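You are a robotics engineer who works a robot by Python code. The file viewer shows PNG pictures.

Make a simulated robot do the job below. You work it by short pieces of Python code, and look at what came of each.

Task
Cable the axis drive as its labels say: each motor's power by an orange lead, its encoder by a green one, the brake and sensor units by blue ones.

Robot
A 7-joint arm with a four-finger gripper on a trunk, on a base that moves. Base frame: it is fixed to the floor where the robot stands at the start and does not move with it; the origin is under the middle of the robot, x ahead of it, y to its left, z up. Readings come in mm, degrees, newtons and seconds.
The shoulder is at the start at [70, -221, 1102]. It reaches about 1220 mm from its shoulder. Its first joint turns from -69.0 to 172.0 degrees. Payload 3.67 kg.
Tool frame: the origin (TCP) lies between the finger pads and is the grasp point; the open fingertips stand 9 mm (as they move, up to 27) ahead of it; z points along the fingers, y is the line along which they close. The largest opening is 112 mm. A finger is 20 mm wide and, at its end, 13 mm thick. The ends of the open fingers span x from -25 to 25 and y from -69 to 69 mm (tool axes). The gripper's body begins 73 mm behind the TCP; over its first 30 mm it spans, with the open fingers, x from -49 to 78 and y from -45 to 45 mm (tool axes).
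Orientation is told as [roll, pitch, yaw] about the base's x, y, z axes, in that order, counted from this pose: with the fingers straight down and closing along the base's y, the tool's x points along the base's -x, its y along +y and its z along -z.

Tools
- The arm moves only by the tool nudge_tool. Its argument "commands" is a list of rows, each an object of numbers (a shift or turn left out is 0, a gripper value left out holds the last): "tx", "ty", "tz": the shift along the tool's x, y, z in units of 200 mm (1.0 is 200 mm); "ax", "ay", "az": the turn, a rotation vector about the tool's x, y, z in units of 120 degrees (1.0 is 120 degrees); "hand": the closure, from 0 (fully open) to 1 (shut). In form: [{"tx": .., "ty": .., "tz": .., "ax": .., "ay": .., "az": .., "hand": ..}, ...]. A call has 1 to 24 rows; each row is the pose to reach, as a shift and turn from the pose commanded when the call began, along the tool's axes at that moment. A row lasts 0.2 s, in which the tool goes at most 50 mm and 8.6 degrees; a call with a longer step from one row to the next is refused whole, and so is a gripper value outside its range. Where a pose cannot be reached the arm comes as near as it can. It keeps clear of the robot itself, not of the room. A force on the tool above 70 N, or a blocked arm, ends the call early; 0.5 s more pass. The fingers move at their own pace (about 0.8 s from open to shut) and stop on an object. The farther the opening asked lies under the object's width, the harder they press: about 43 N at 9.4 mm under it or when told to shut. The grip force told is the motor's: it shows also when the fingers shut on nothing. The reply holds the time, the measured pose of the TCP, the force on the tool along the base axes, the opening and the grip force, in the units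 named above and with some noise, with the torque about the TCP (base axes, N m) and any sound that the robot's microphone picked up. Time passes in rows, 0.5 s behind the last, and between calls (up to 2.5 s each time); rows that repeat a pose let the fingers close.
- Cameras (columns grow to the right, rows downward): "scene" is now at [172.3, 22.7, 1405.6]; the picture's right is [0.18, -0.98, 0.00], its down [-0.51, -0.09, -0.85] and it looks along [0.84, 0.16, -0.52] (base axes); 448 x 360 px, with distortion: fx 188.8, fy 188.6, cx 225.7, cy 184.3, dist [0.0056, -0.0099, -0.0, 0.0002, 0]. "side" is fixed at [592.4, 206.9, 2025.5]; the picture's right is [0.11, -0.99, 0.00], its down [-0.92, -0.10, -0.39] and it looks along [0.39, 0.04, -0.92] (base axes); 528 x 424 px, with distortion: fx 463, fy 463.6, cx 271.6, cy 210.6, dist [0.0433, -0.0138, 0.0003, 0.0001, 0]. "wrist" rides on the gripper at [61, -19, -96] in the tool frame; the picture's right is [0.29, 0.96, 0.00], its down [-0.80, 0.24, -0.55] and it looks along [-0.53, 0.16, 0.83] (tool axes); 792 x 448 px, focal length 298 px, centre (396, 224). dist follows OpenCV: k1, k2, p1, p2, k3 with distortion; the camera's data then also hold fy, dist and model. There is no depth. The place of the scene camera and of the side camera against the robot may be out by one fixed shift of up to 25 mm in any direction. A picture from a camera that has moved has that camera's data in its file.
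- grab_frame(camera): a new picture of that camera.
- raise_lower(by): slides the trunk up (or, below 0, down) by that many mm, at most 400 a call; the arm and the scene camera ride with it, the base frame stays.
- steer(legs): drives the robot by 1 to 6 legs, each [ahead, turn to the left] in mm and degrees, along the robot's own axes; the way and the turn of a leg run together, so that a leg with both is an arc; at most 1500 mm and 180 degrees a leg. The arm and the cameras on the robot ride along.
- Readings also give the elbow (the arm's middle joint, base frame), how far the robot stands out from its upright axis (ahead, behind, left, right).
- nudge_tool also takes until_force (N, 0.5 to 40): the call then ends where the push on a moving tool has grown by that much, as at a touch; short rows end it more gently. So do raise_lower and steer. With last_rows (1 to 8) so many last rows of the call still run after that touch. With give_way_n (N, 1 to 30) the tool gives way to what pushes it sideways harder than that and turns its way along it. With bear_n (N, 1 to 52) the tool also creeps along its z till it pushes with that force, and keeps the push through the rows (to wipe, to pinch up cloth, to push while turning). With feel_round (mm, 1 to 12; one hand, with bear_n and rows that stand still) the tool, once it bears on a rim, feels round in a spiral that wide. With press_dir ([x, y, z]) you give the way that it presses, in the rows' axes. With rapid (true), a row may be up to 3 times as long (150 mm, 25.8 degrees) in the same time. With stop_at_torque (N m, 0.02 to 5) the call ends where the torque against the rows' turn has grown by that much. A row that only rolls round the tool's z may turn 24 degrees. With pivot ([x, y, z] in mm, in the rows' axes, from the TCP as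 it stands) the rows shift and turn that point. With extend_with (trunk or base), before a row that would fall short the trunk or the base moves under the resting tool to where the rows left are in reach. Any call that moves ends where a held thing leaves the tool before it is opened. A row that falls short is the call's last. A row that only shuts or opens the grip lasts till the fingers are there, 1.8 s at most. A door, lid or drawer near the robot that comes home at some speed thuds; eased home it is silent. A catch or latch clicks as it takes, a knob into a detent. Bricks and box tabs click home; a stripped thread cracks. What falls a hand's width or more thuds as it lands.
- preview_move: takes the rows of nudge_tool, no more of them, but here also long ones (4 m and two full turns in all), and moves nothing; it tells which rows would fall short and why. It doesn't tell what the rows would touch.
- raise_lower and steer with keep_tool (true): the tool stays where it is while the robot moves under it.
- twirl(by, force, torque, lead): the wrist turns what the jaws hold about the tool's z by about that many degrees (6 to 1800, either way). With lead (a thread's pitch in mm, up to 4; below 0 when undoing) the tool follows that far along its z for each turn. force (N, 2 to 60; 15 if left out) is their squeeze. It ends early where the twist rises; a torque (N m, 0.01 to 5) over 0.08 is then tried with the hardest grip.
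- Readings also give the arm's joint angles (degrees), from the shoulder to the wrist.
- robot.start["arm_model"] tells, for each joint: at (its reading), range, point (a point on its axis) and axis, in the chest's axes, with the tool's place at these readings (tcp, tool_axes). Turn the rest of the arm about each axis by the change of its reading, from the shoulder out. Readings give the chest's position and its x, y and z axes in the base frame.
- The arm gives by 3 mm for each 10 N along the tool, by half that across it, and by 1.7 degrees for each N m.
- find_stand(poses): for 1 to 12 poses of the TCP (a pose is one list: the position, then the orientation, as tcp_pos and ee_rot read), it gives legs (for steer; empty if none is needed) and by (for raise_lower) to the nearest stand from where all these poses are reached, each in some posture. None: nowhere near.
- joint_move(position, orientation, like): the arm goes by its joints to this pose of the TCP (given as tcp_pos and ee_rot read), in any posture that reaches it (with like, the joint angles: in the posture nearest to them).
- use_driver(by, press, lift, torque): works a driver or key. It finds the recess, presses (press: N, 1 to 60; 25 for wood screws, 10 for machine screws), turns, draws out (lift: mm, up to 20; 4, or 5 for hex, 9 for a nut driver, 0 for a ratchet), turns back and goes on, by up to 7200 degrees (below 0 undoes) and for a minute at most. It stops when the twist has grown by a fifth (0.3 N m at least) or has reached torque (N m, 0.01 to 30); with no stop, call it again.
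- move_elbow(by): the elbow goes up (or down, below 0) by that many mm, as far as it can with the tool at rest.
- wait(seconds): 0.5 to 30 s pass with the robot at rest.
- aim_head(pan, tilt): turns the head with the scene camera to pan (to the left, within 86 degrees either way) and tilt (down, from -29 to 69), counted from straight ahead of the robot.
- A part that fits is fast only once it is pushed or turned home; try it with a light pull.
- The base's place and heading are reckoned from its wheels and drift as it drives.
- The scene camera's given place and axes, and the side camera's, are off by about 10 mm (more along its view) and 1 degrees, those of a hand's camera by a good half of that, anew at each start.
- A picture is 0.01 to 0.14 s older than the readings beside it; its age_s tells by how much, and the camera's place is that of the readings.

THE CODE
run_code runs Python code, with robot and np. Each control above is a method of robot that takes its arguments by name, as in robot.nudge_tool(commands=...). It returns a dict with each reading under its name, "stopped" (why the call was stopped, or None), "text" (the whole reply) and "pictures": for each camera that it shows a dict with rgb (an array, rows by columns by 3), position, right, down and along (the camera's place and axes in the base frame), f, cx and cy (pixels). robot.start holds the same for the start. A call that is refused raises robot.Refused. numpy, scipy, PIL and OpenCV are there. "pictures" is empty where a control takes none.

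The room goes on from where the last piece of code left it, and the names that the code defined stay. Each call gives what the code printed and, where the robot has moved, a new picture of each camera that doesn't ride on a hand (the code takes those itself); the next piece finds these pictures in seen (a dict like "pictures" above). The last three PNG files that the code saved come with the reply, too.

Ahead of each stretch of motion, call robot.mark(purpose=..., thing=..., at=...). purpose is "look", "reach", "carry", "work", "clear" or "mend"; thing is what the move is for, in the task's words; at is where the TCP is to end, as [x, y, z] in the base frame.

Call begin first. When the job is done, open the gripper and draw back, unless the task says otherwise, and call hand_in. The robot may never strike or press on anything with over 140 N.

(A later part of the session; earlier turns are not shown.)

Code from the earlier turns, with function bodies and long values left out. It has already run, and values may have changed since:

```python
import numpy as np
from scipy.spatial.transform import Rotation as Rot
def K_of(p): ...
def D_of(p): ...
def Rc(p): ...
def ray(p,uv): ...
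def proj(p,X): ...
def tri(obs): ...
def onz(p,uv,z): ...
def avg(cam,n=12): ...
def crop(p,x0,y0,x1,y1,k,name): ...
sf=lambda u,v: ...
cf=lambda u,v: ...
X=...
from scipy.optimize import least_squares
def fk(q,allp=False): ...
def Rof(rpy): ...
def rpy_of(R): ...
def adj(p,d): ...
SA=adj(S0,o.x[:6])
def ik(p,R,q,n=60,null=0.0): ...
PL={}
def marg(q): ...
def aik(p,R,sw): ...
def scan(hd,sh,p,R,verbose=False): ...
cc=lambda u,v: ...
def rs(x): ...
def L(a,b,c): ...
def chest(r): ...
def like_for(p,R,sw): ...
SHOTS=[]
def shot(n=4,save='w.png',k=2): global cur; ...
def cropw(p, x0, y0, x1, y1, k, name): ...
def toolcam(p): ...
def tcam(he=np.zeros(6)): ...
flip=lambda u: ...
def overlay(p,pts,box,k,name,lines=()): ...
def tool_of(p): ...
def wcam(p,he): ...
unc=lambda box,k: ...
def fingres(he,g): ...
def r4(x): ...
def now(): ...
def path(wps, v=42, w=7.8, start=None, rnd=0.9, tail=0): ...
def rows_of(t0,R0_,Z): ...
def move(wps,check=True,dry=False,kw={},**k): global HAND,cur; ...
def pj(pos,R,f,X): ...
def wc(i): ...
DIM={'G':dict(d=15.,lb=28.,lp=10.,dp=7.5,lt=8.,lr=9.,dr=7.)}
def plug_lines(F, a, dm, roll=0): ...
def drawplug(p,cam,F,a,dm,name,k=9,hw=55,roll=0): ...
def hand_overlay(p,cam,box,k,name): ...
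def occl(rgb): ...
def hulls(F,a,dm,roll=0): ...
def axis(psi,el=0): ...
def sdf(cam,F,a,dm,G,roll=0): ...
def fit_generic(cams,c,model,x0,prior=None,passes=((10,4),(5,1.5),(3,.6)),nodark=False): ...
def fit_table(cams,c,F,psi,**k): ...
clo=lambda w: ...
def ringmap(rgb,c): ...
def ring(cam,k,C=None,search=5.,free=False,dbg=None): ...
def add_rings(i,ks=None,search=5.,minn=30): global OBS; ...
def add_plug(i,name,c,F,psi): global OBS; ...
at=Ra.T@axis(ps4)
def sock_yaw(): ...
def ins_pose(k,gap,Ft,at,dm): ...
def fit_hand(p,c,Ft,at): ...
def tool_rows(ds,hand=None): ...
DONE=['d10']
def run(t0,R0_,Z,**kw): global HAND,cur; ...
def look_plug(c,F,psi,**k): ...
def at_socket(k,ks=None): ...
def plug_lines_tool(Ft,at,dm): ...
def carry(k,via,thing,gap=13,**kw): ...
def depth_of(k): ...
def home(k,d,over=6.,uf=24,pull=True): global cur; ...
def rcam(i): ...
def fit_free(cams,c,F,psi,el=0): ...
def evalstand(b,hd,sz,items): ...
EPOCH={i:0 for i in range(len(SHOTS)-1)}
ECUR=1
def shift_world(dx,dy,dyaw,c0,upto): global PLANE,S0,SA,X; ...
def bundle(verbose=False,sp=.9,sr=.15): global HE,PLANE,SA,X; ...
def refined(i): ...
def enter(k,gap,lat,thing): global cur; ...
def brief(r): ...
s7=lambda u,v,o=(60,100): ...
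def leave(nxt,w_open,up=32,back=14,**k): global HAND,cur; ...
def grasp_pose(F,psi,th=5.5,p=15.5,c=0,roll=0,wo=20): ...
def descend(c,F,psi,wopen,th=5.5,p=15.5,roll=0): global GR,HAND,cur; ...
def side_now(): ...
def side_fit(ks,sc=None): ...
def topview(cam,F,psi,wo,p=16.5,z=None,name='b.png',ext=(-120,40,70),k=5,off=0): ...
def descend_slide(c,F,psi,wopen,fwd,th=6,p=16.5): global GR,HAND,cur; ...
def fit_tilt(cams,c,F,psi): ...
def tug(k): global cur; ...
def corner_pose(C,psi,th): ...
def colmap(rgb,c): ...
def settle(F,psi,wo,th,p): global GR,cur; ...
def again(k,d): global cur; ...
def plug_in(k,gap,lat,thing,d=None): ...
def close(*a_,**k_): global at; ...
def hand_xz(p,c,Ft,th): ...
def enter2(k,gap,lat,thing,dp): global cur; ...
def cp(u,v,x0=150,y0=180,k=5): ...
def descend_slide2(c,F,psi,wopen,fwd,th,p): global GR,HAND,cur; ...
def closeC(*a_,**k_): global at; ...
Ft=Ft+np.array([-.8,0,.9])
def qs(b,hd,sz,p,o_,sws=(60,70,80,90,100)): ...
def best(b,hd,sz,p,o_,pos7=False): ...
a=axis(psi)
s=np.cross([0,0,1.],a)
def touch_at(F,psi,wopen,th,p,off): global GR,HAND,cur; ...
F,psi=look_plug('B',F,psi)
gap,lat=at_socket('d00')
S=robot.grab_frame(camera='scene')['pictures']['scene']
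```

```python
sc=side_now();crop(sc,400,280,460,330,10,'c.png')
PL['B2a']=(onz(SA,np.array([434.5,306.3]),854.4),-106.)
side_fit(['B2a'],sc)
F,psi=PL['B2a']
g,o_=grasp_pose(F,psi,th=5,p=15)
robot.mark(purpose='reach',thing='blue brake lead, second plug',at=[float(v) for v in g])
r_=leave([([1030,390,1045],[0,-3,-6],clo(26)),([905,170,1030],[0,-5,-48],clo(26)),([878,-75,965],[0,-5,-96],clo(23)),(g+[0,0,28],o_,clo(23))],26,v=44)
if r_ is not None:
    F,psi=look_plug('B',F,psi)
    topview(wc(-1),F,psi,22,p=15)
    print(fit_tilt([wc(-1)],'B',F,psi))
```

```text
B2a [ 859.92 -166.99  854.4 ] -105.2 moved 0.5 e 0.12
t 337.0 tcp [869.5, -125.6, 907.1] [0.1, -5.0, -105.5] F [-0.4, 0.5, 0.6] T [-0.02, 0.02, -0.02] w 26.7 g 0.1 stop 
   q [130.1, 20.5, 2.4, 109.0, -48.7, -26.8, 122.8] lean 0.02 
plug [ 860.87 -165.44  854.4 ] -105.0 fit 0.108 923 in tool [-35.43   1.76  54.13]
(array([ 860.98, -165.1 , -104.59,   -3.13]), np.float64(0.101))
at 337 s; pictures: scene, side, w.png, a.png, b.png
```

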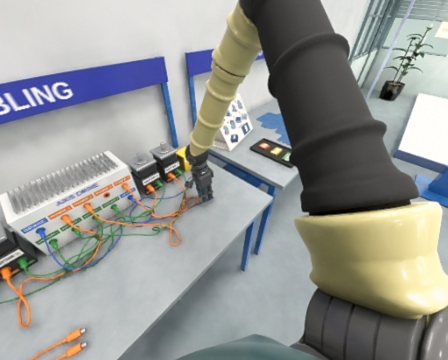

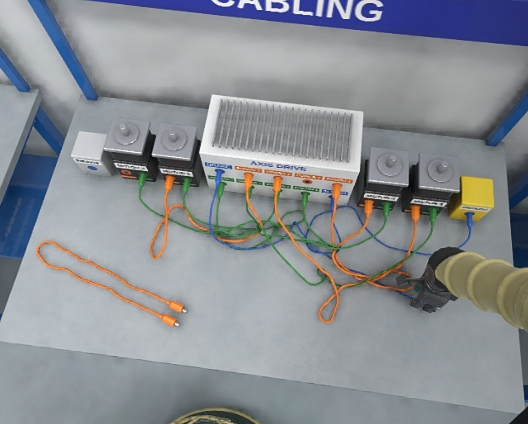

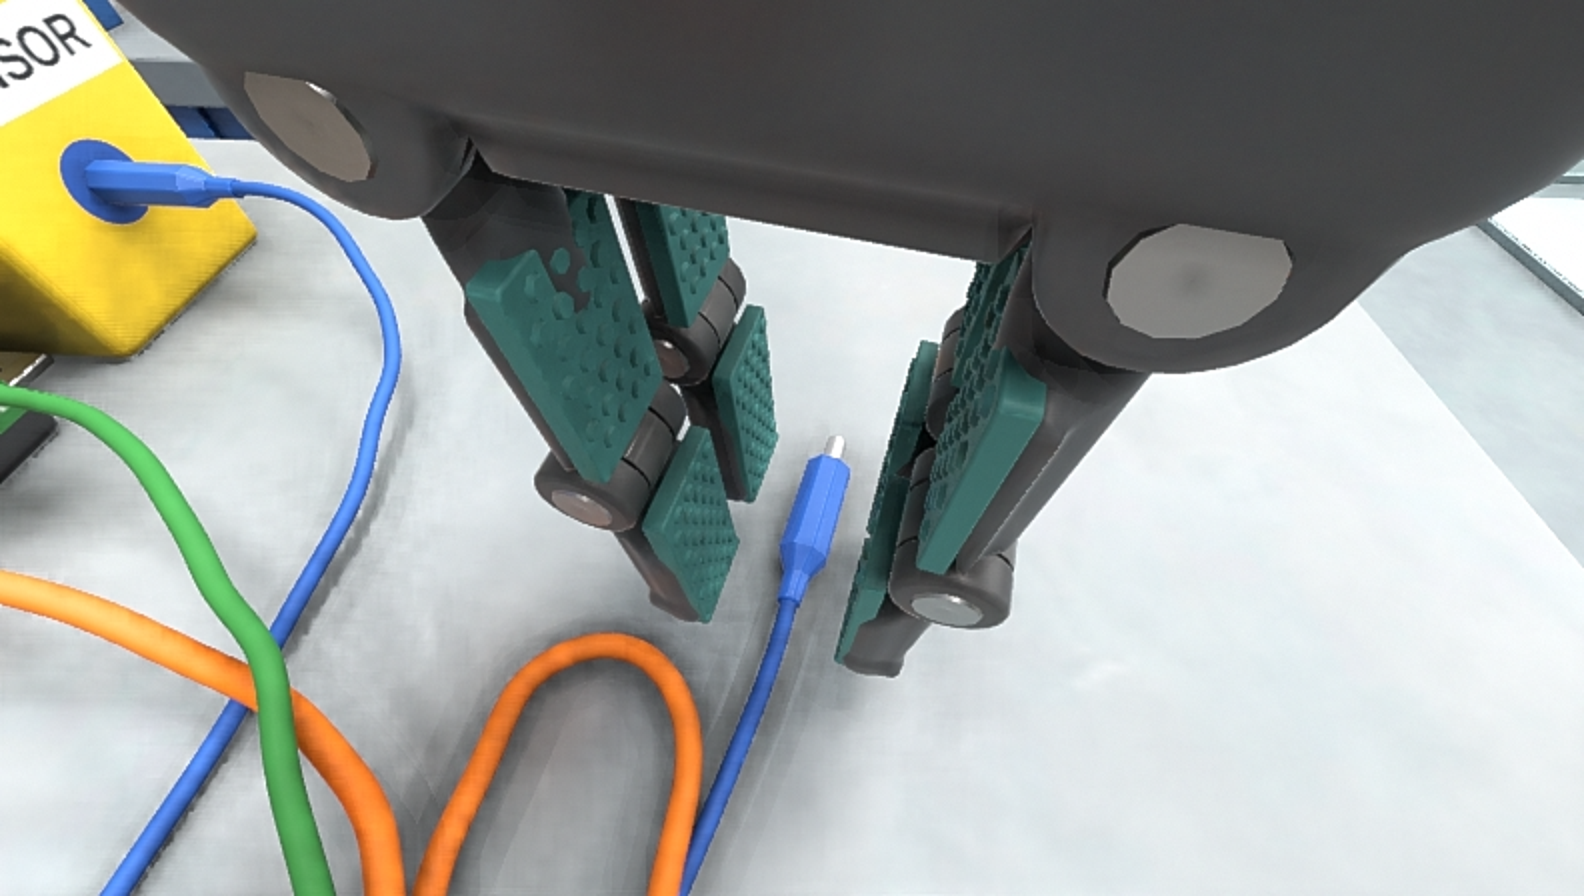

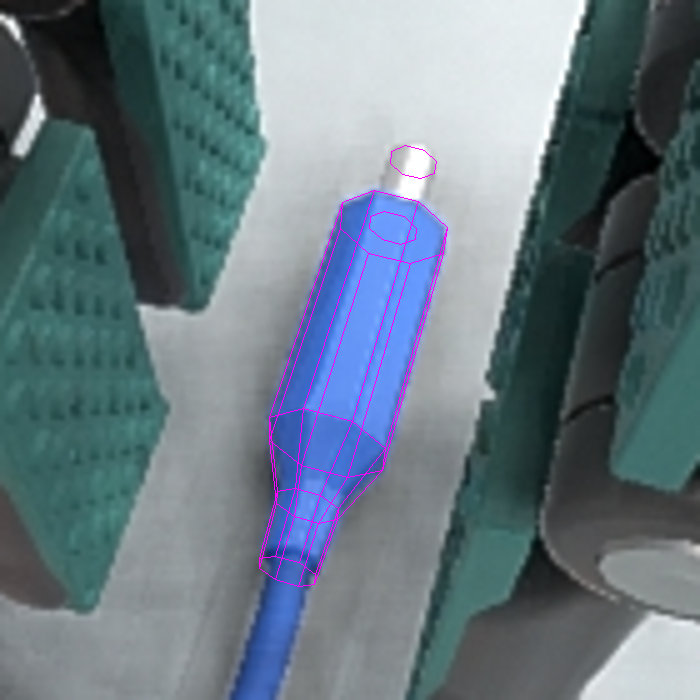

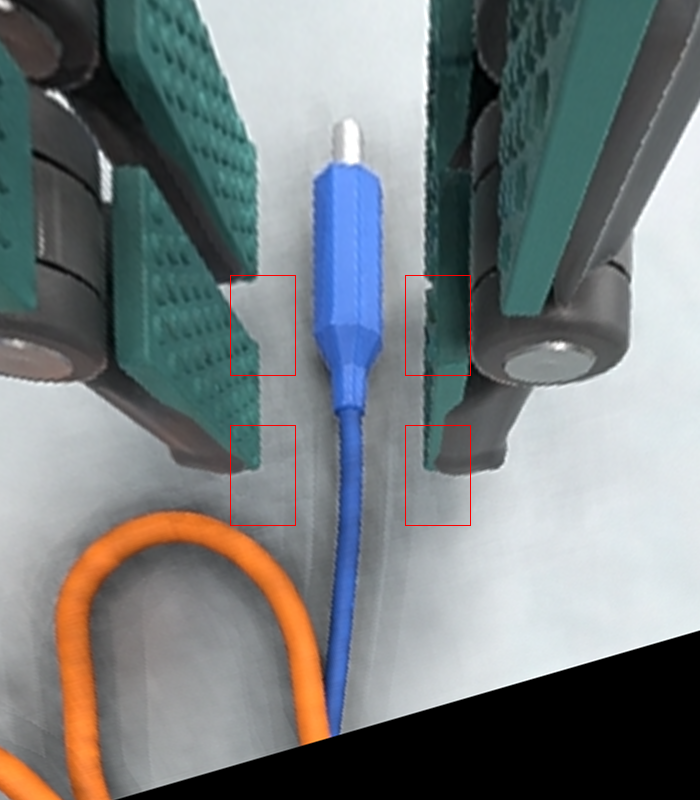

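```python
a=axis(psi);s=np.cross([0,0,1.],a)
F2=F-s*1.2
if descend('B',F2,psi,22,th=4,p=12.5) and close('B',F2,psi):
    robot.mark(purpose='carry',thing='blue brake lead, second plug to the BRAKE unit',at=[float(v) for v in ins_pose('brakeU',-12,Ft,at,DIM['B'])[0]])
    t,R=now()
    run(*path([(t+[-22,-4,30],[0,-4,-104],1),([775,-70,918],[0,-4,-94],1),([740,100,935],[0,-4,-72],1),([780,260,965],[0,-4,-50],1)],start=(t,R),v=28,w=7))
    W=shot(1)
    S=robot.grab_frame(camera='scene')['pictures']['scene'];crop(S,60,160,240,290,7,'a.png')
```

```text
t 339.2 tcp [869.4, -126.7, 879.3] [0.2, -4.0, -105.0] F [-0.4, -0.2, 1.6] T [0.04, -0.01, 0.0] w 22.7 g 0.0 stop stopped in row 9: the force on the tool changed by as much a
   q [127.4, 20.6, 2.2, 108.0, -48.6, -24.3, 122.1] lean 0.03 
touch height error 1.9
t 339.8 tcp [868.9, -126.3, 879.1] [0.2, -4.0, -105.0] F [0.0, -0.6, 0.5] T [-0.01, 0.03, -0.04] w 13.0 g 43.4 stop 
   q [127.4, 20.5, 2.2, 108.1, -48.6, -24.3, 122.2] lean 0.02 
z above contact 1.6
in hand [-37.35   0.11  25.58] [-1.    0.    0.07] fit 0.074 344
t 343.9 tcp [780.9, 260.3, 966.0] [0.0, -3.8, -50.1] F [0.9, -1.8, 0.3] T [-0.01, -0.03, 0.01] w 13.0 g 43.1 stop 
   q [140.6, -7.9, 27.2, 130.1, -58.5, -17.4, 119.8] lean 0.04
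at 345 s; pictures: scene, side, b.png, w.png, a.png
```

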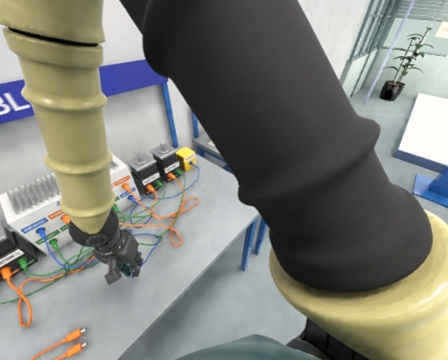

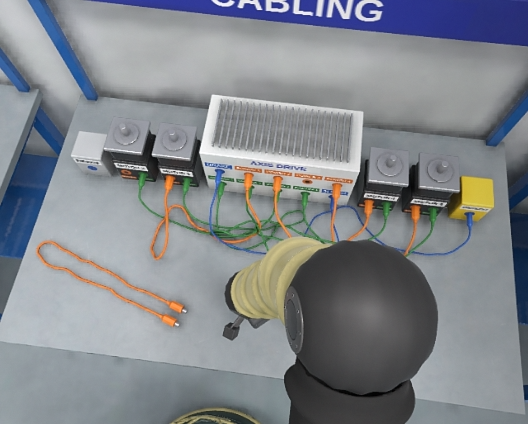

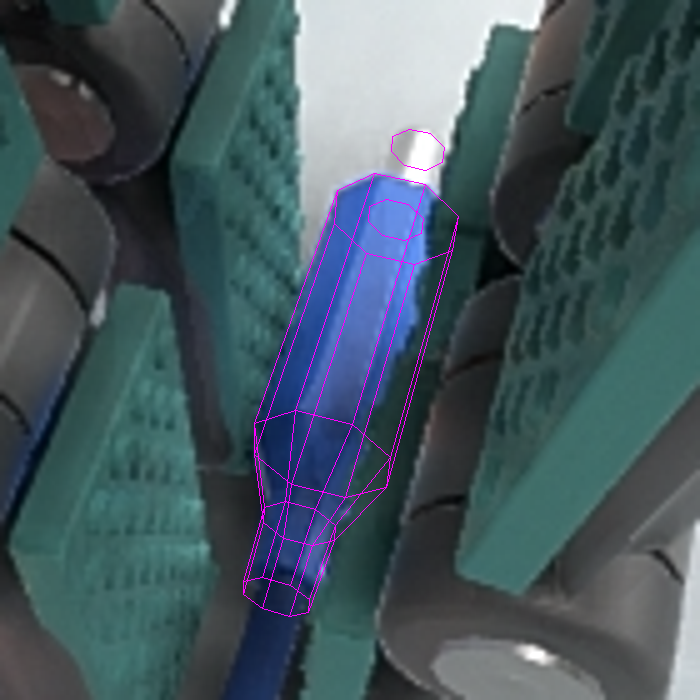

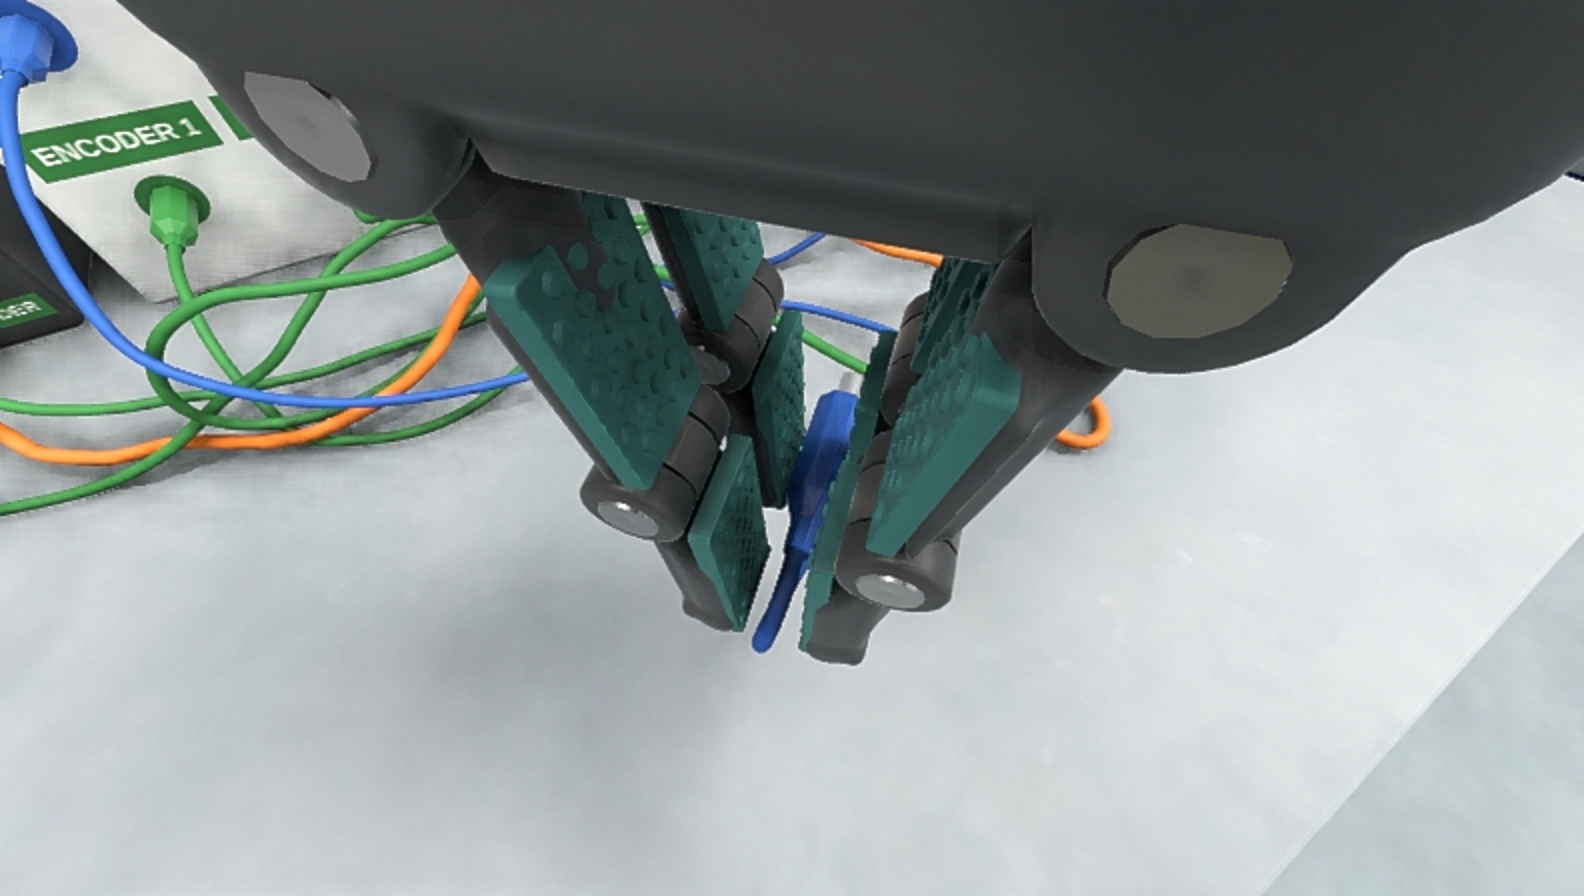

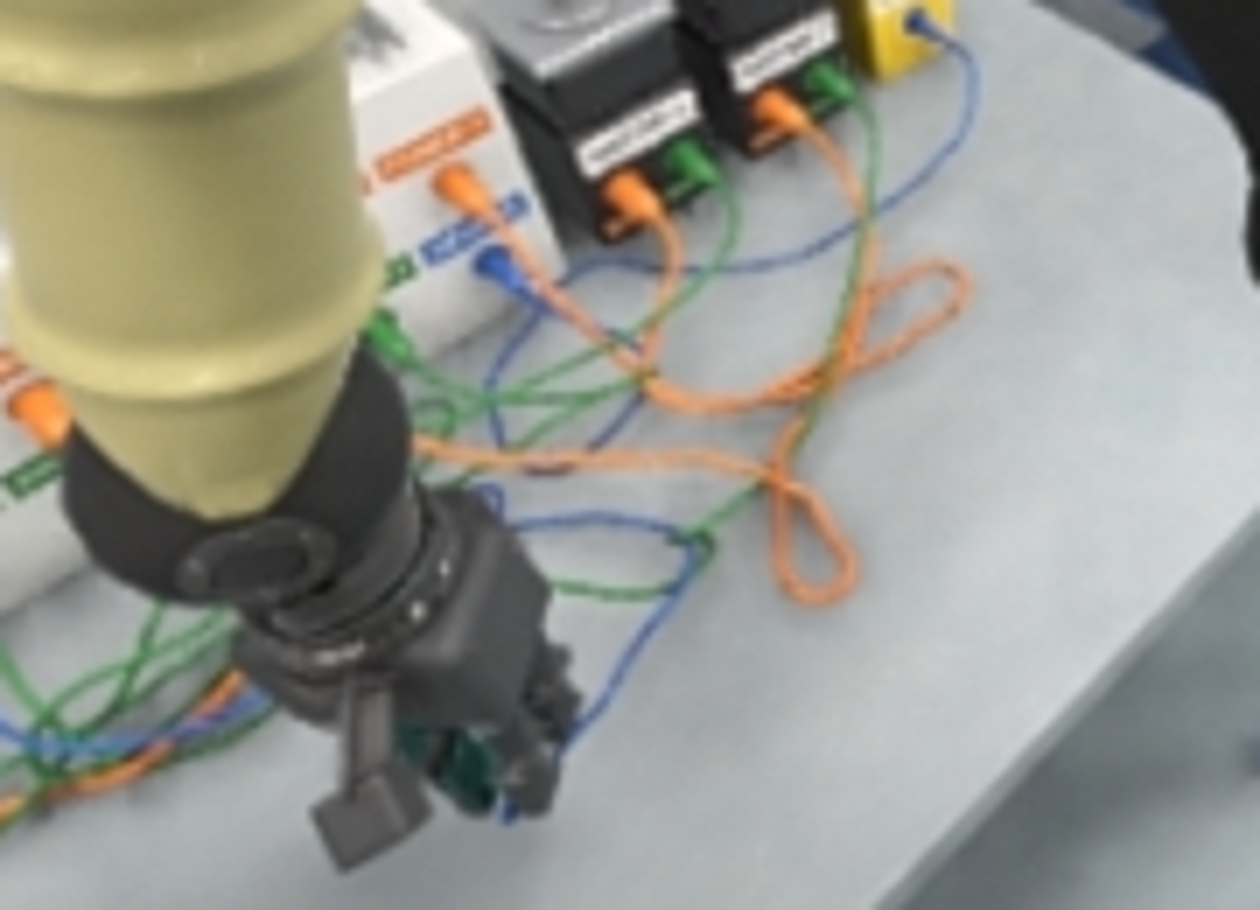

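```python
t,R=now()
run(*path([([850,295,975],[0,-4,-22],1)],start=(t,R),v=22,w=7))
W=shot(1)
S=robot.grab_frame(camera='scene')['pictures']['scene'];crop(S,60,160,240,290,7,'a.png')
```

```text
t 346.0 tcp [850.8, 295.1, 975.1] [0.1, -4.1, -22.1] F [-0.4, 0.5, -0.4] T [-0.02, -0.01, -0.01] w 13.0 g 42.5 stop 
   q [133.8, -0.7, 34.6, 121.0, -63.3, -29.4, 93.3] lean 0.02
at 346 s; pictures: scene, side, w.png, a.png
```

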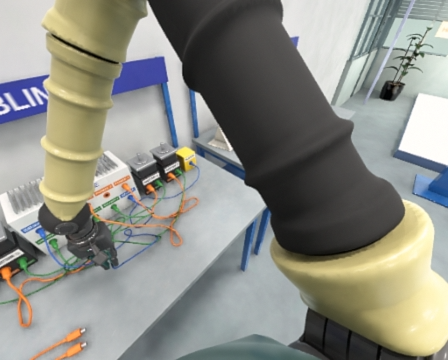

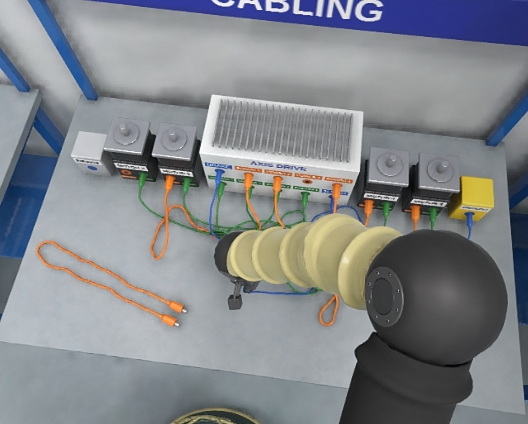

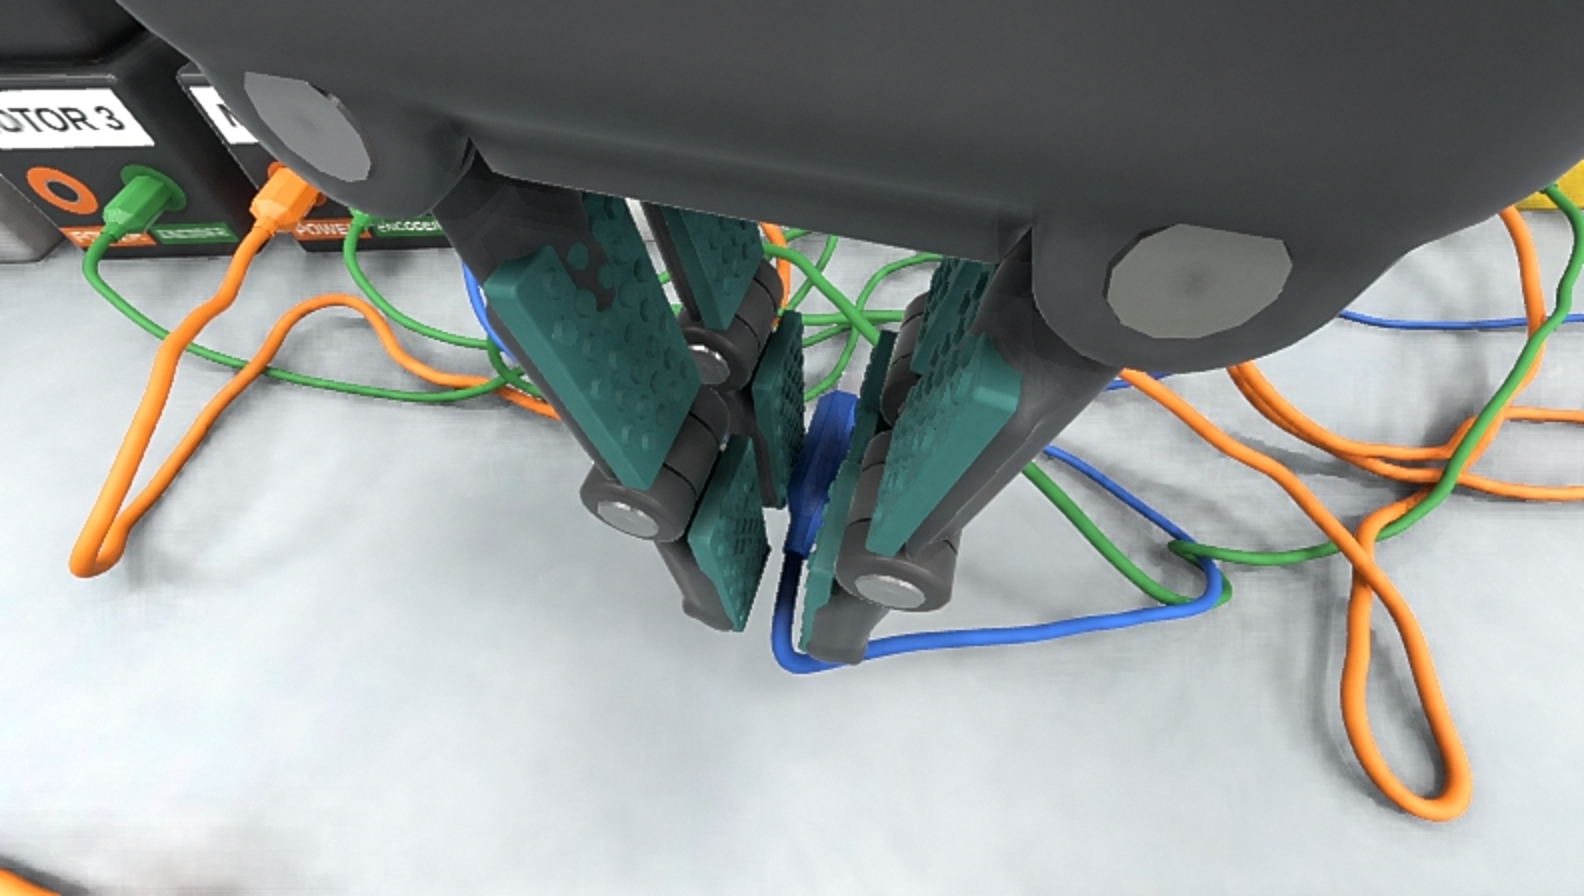

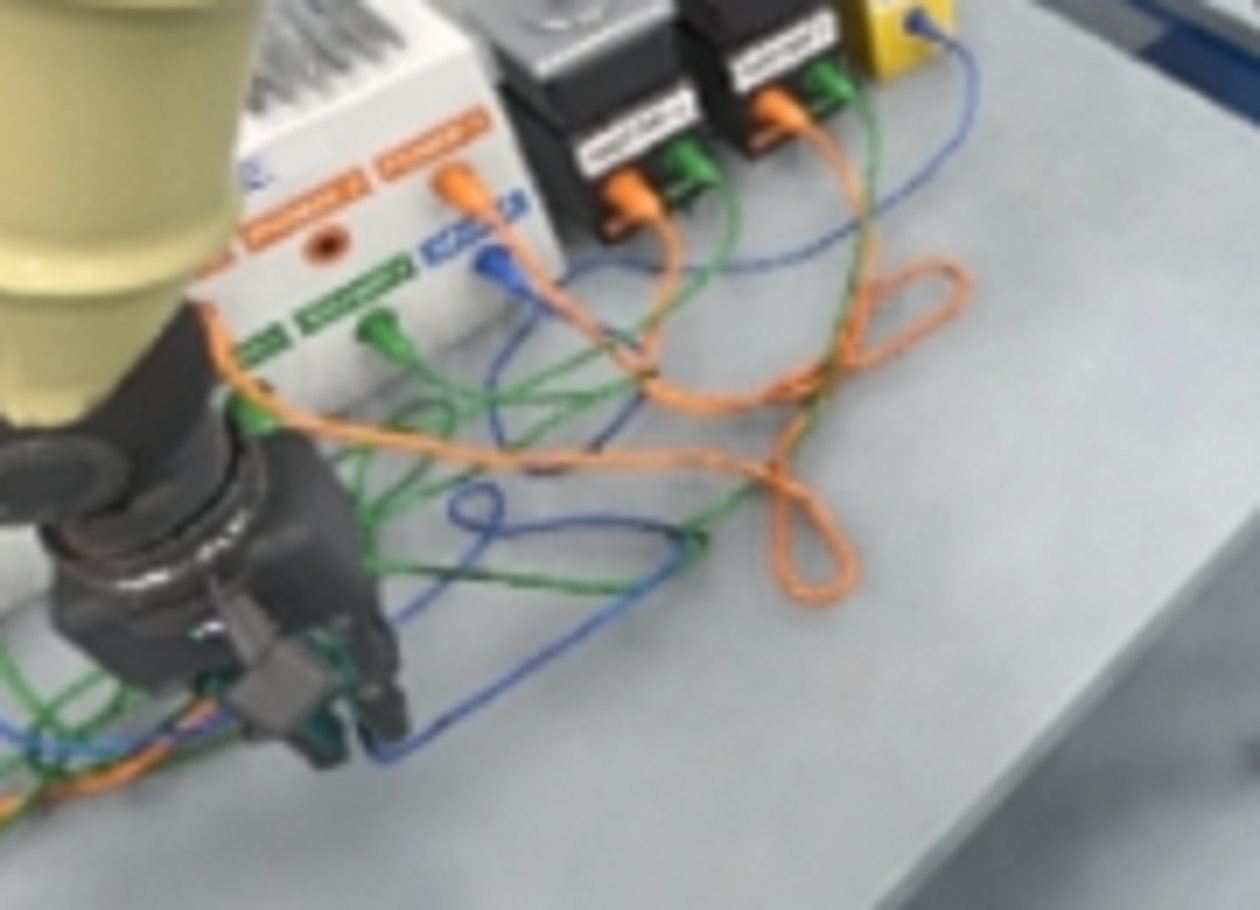

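```python
robot.mark(purpose='carry',thing='blue brake lead, second plug to the BRAKE unit',at=[float(v) for v in ins_pose('brakeU',-12,Ft,at,DIM['B'])[0]])
t,R=now()
run(*path([([925,305,1025],[0,-4,-30],1)],start=(t,R),v=30,w=7))
NB=len(SHOTS)
cur=robot.steer(legs=[[0,35]],until_force=7);brief(cur);print(cur['robot x, y, heading'],cur['stopped'])
W=shot(1)
```

```text
t 347.4 tcp [924.0, 307.2, 1025.3] [-0.1, -4.0, -29.7] F [-0.5, -0.9, -0.9] T [-0.04, 0.0, 0.0] w 13.0 g 43.1 stop 
   q [132.3, 2.1, 38.9, 110.5, -54.3, -40.3, 88.9] lean 0.01 
t 352.8 tcp [849.4, 695.3, 1025.8] [0.1, -4.1, 6.0] F [1.4, -0.1, 0.4] T [0.01, -0.03, -0.03] w 13.0 g 42.3 stop 
   q [132.4, 2.1, 38.9, 110.6, -54.4, -40.2, 88.9] lean 0.02 
[283.6, 381.0, 22.7] None
at 353 s; pictures: scene, side, w.png
```

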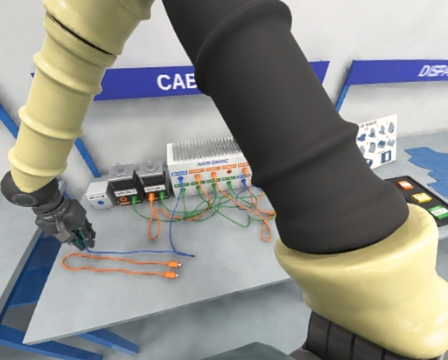

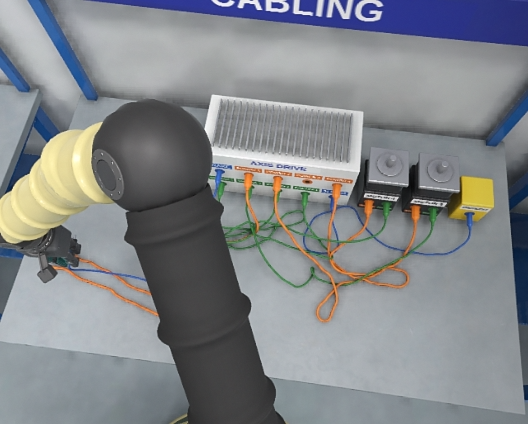

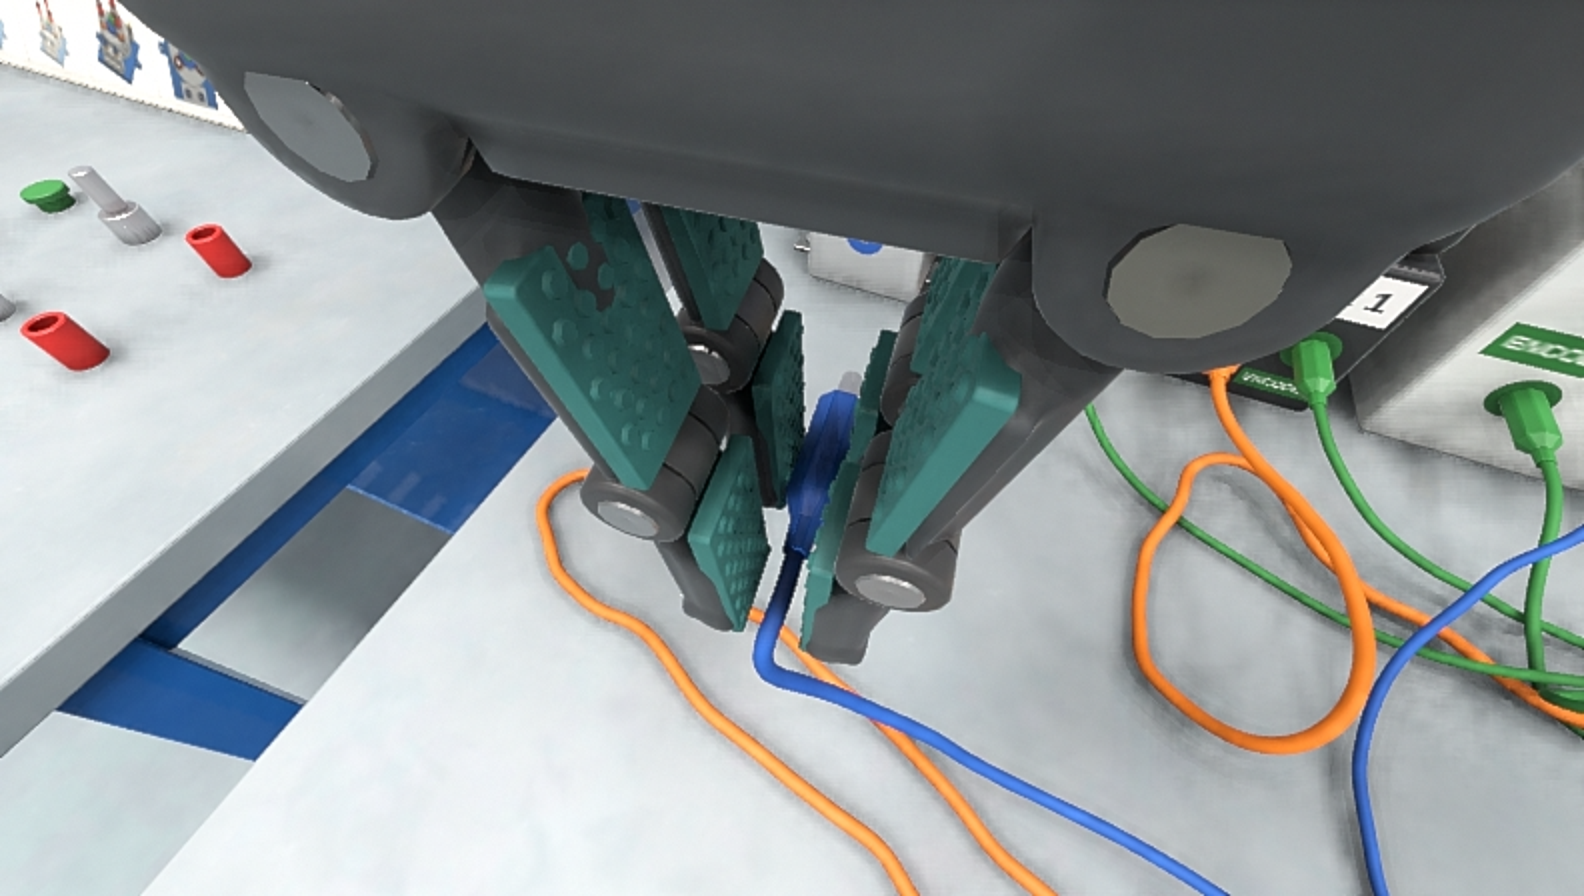

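```python
cam=wc(-1)
for k in ['brakeU','mB_e','d10']:
    u=proj(cam,X[k]);print(k,(791-u[0])*2+1,(447-u[1])*2+1)
print(ECUR,len(EPOCH),len(SHOTS),NB)
```

```text
brakeU 876.8899475836452 238.24824928627868
mB_e 1326.89033259893 355.73841788178254
d10 1541.5681198615362 406.34398108180727
1 16 100 99
at 353 s; pictures: none, as the robot has not moved
```

```python
obs={'brakeU':(865,238),'mB_e':(1311,353),'d10':(1523,402)}
c0=np.array([283.6,381.,0])
def fr(x):
    Rz=Rot.from_euler('z',x[2],degrees=True).as_matrix();r=[]
    for k,(u,v) in obs.items():
        p=proj(cam,Rz@(X[k]-c0)+c0+[x[0],x[1],0]);r+=[((791-p[0])*2+1-u)/2,((447-p[1])*2+1-v)/3]
    return np.r_[r,x[0]/4,x[1]/4,x[2]/1.]
o=least_squares(fr,[0,0,0]);print(o.x,o.fun)
for i in range(NB):
    if i not in EPOCH:EPOCH[i]=ECUR
ECUR+=1
shift_world(*o.x,c0,NB)
got=add_rings(-1,search=5,minn=22);print({a:z['n'] for a,z in got.items()})
bundle()
print(X['brakeU'],sock_yaw())
p,o_=ins_pose('brakeU',62,Ft,at,DIM['B']);print(p,o_)
t,R=now()
run(*path([(p+[0,0,108],o_,1)],start=(t,R),v=34,w=7))
cur=robot.raise_lower(by=-100);brief(cur);print(cur['chest position'])
gap,lat=at_socket('brakeU')
```

```text
[0.31 0.88 0.46] [-0.35 -0.09  0.16 -0.14  0.17 -0.11  0.08  0.22  0.46]
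{'brakeU': 37, 'mB_e': 46, 'd10': 60}
BA 34.0 419 he [-5.08  4.05 -2.78 -0.31  0.68  0.19] yaw -1.08 E [-3.54  2.63  0.18  0.52  0.32 -0.25] last D [ 0.01 -0.03  0.01 -0.   -0.   -0.01] res 0.1
[1125.16  760.02  892.75] -1.078986823329231
[1013.66  762.12  915.71] [0, np.float64(-3.943313958664504), np.float64(-1.078986823329231)]
t 354.6 tcp [1013.0, 760.3, 1025.2] [0.2, -4.5, -1.1] F [0.1, 0.1, 0.9] T [0.06, -0.02, 0.01] w 13.0 g 43.0 stop 
   q [121.2, 2.2, 39.1, 84.5, -49.3, -52.0, 78.0] lean 0.02 
t 356.3 tcp [1012.5, 761.5, 924.9] [0.2, -4.4, -1.1] F [0.3, 1.2, -0.2] T [-0.02, -0.01, 0.03] w 13.0 g 42.8 stop 
   q [121.1, 2.3, 39.4, 84.4, -49.4, -52.3, 78.0] lean 0.01 
[286.3, 380.9, 1165.5]
{'brakeU': 73, 'mA_e': 66}
BA 35.4 423 he [-5.12  4.07 -2.77 -0.31  0.7   0.19] yaw -0.78 E [-3.63  1.97  0.46  0.46 -0.32  0.05] last D [ 0.52  0.28  0.37  0.04 -0.03  0.01] res 0.08
brakeU [1122.47  759.26  892.73] gap 60.8 lat [-0.01 -0.62 -9.57] axis [ 1.   -0.02  0.  ]
at 356 s; pictures: scene, side, w.png, a.png
```

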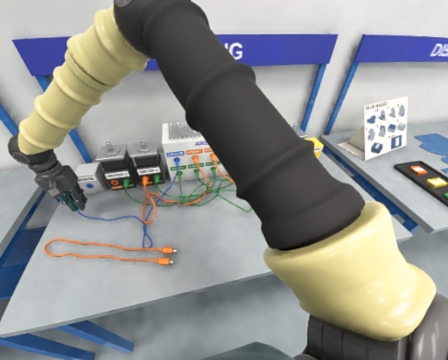

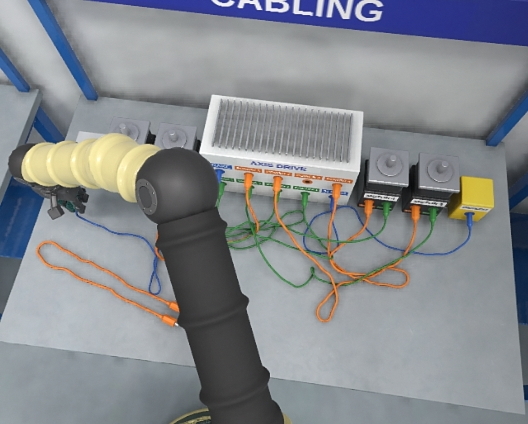

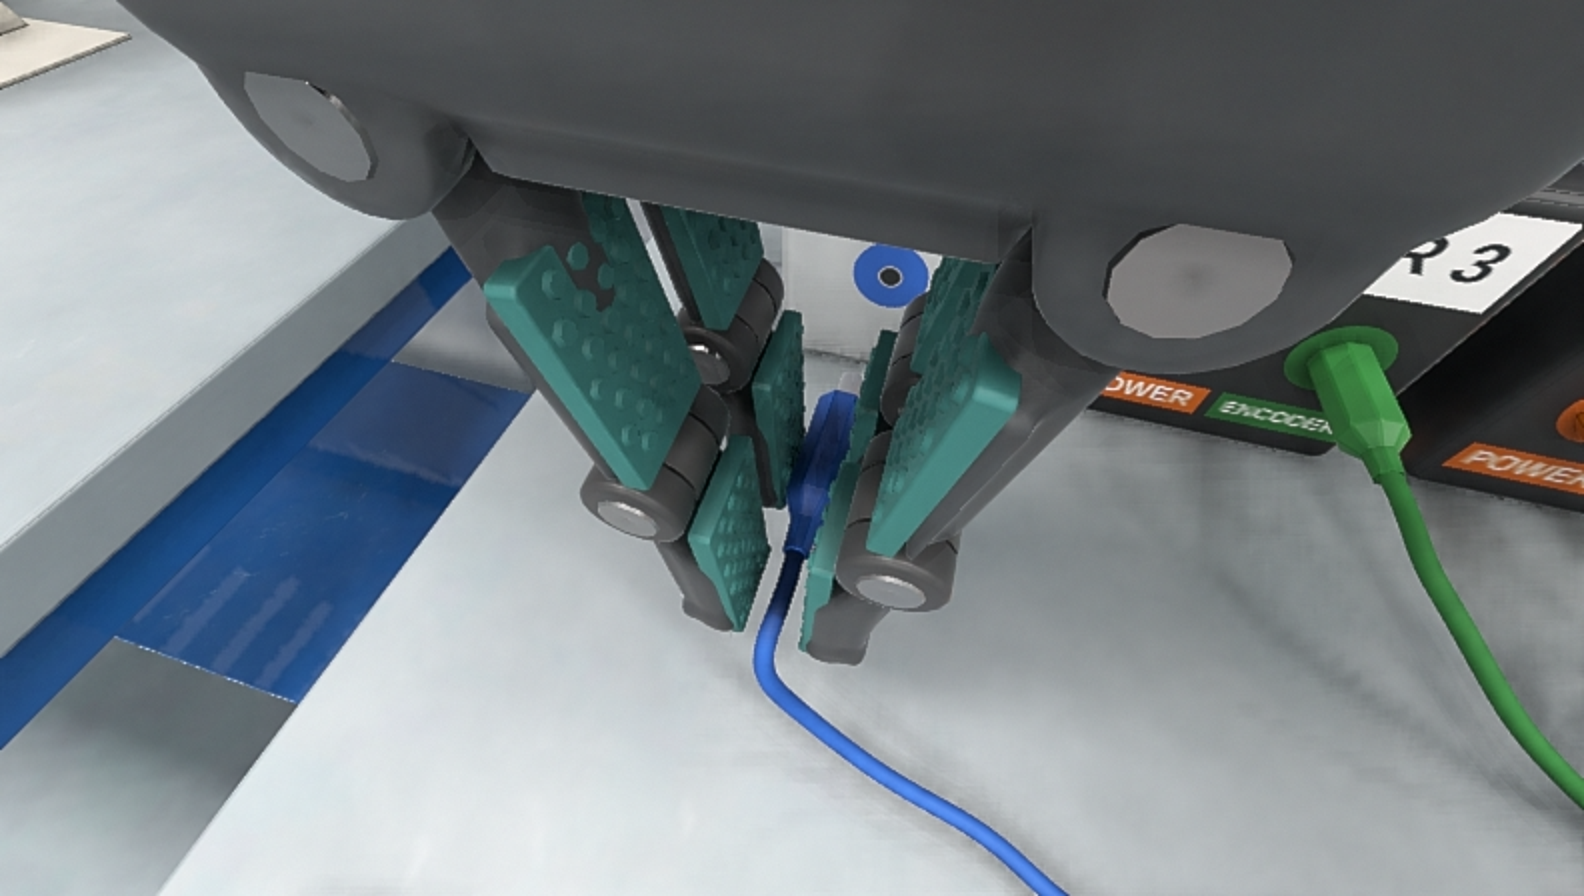

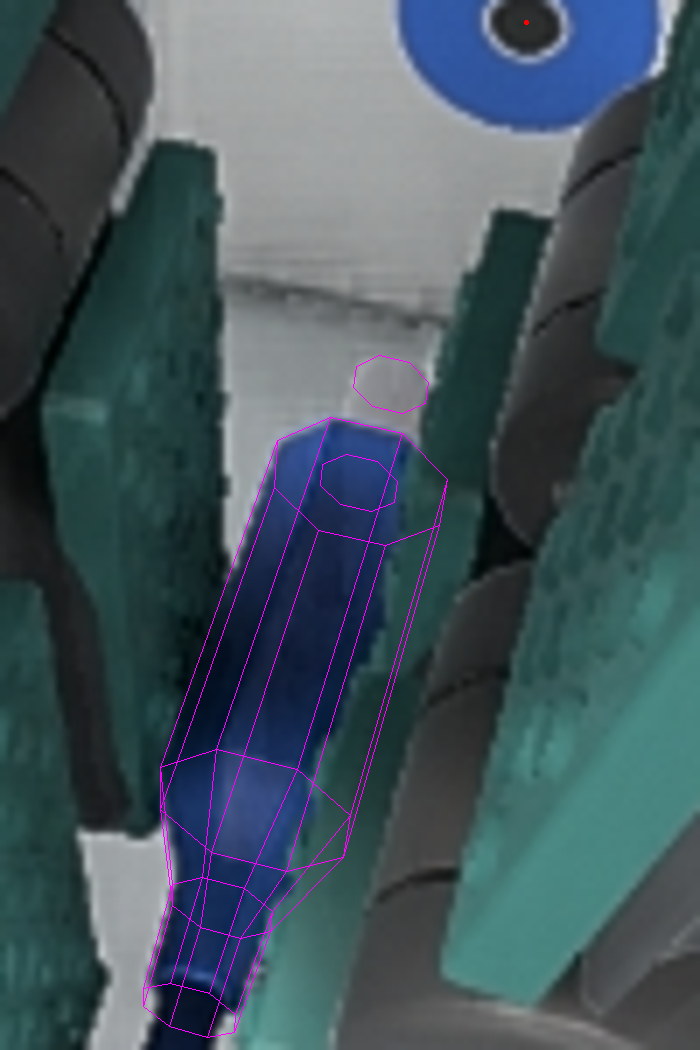

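```python
p,o_=ins_pose('brakeU',12,Ft,at,DIM['B'])
t,R=refined(-1)
run(*path([(p+[-20,0,2],o_,1),(p,o_,1)],start=(t,R),v=20,w=6))
gap,lat=at_socket('brakeU')
```

```text
t 357.6 tcp [1061.6, 759.9, 914.3] [0.1, -4.2, -0.8] F [-1.5, -0.5, 0.1] T [-0.03, -0.04, 0.0] w 13.0 g 42.4 stop 
   q [117.9, 2.8, 38.6, 77.8, -48.3, -54.3, 72.7] lean 0.01 
{'brakeU': 54, 'mA_p': 90, 'mA_e': 64}
BA 35.9 429 he [-5.14  4.07 -2.76 -0.3   0.71  0.19] yaw -0.74 E [-4.04  2.16  0.5   0.06 -0.12  0.09] last D [ 0.54 -0.03  0.39 -0.   -0.02  0.02] res 0.08
brakeU [1121.61  759.23  892.79] gap 11.9 lat [0.01 1.06 1.43] axis [ 1.   -0.01  0.  ]
at 358 s; pictures: scene, side, w.png, a.png
```

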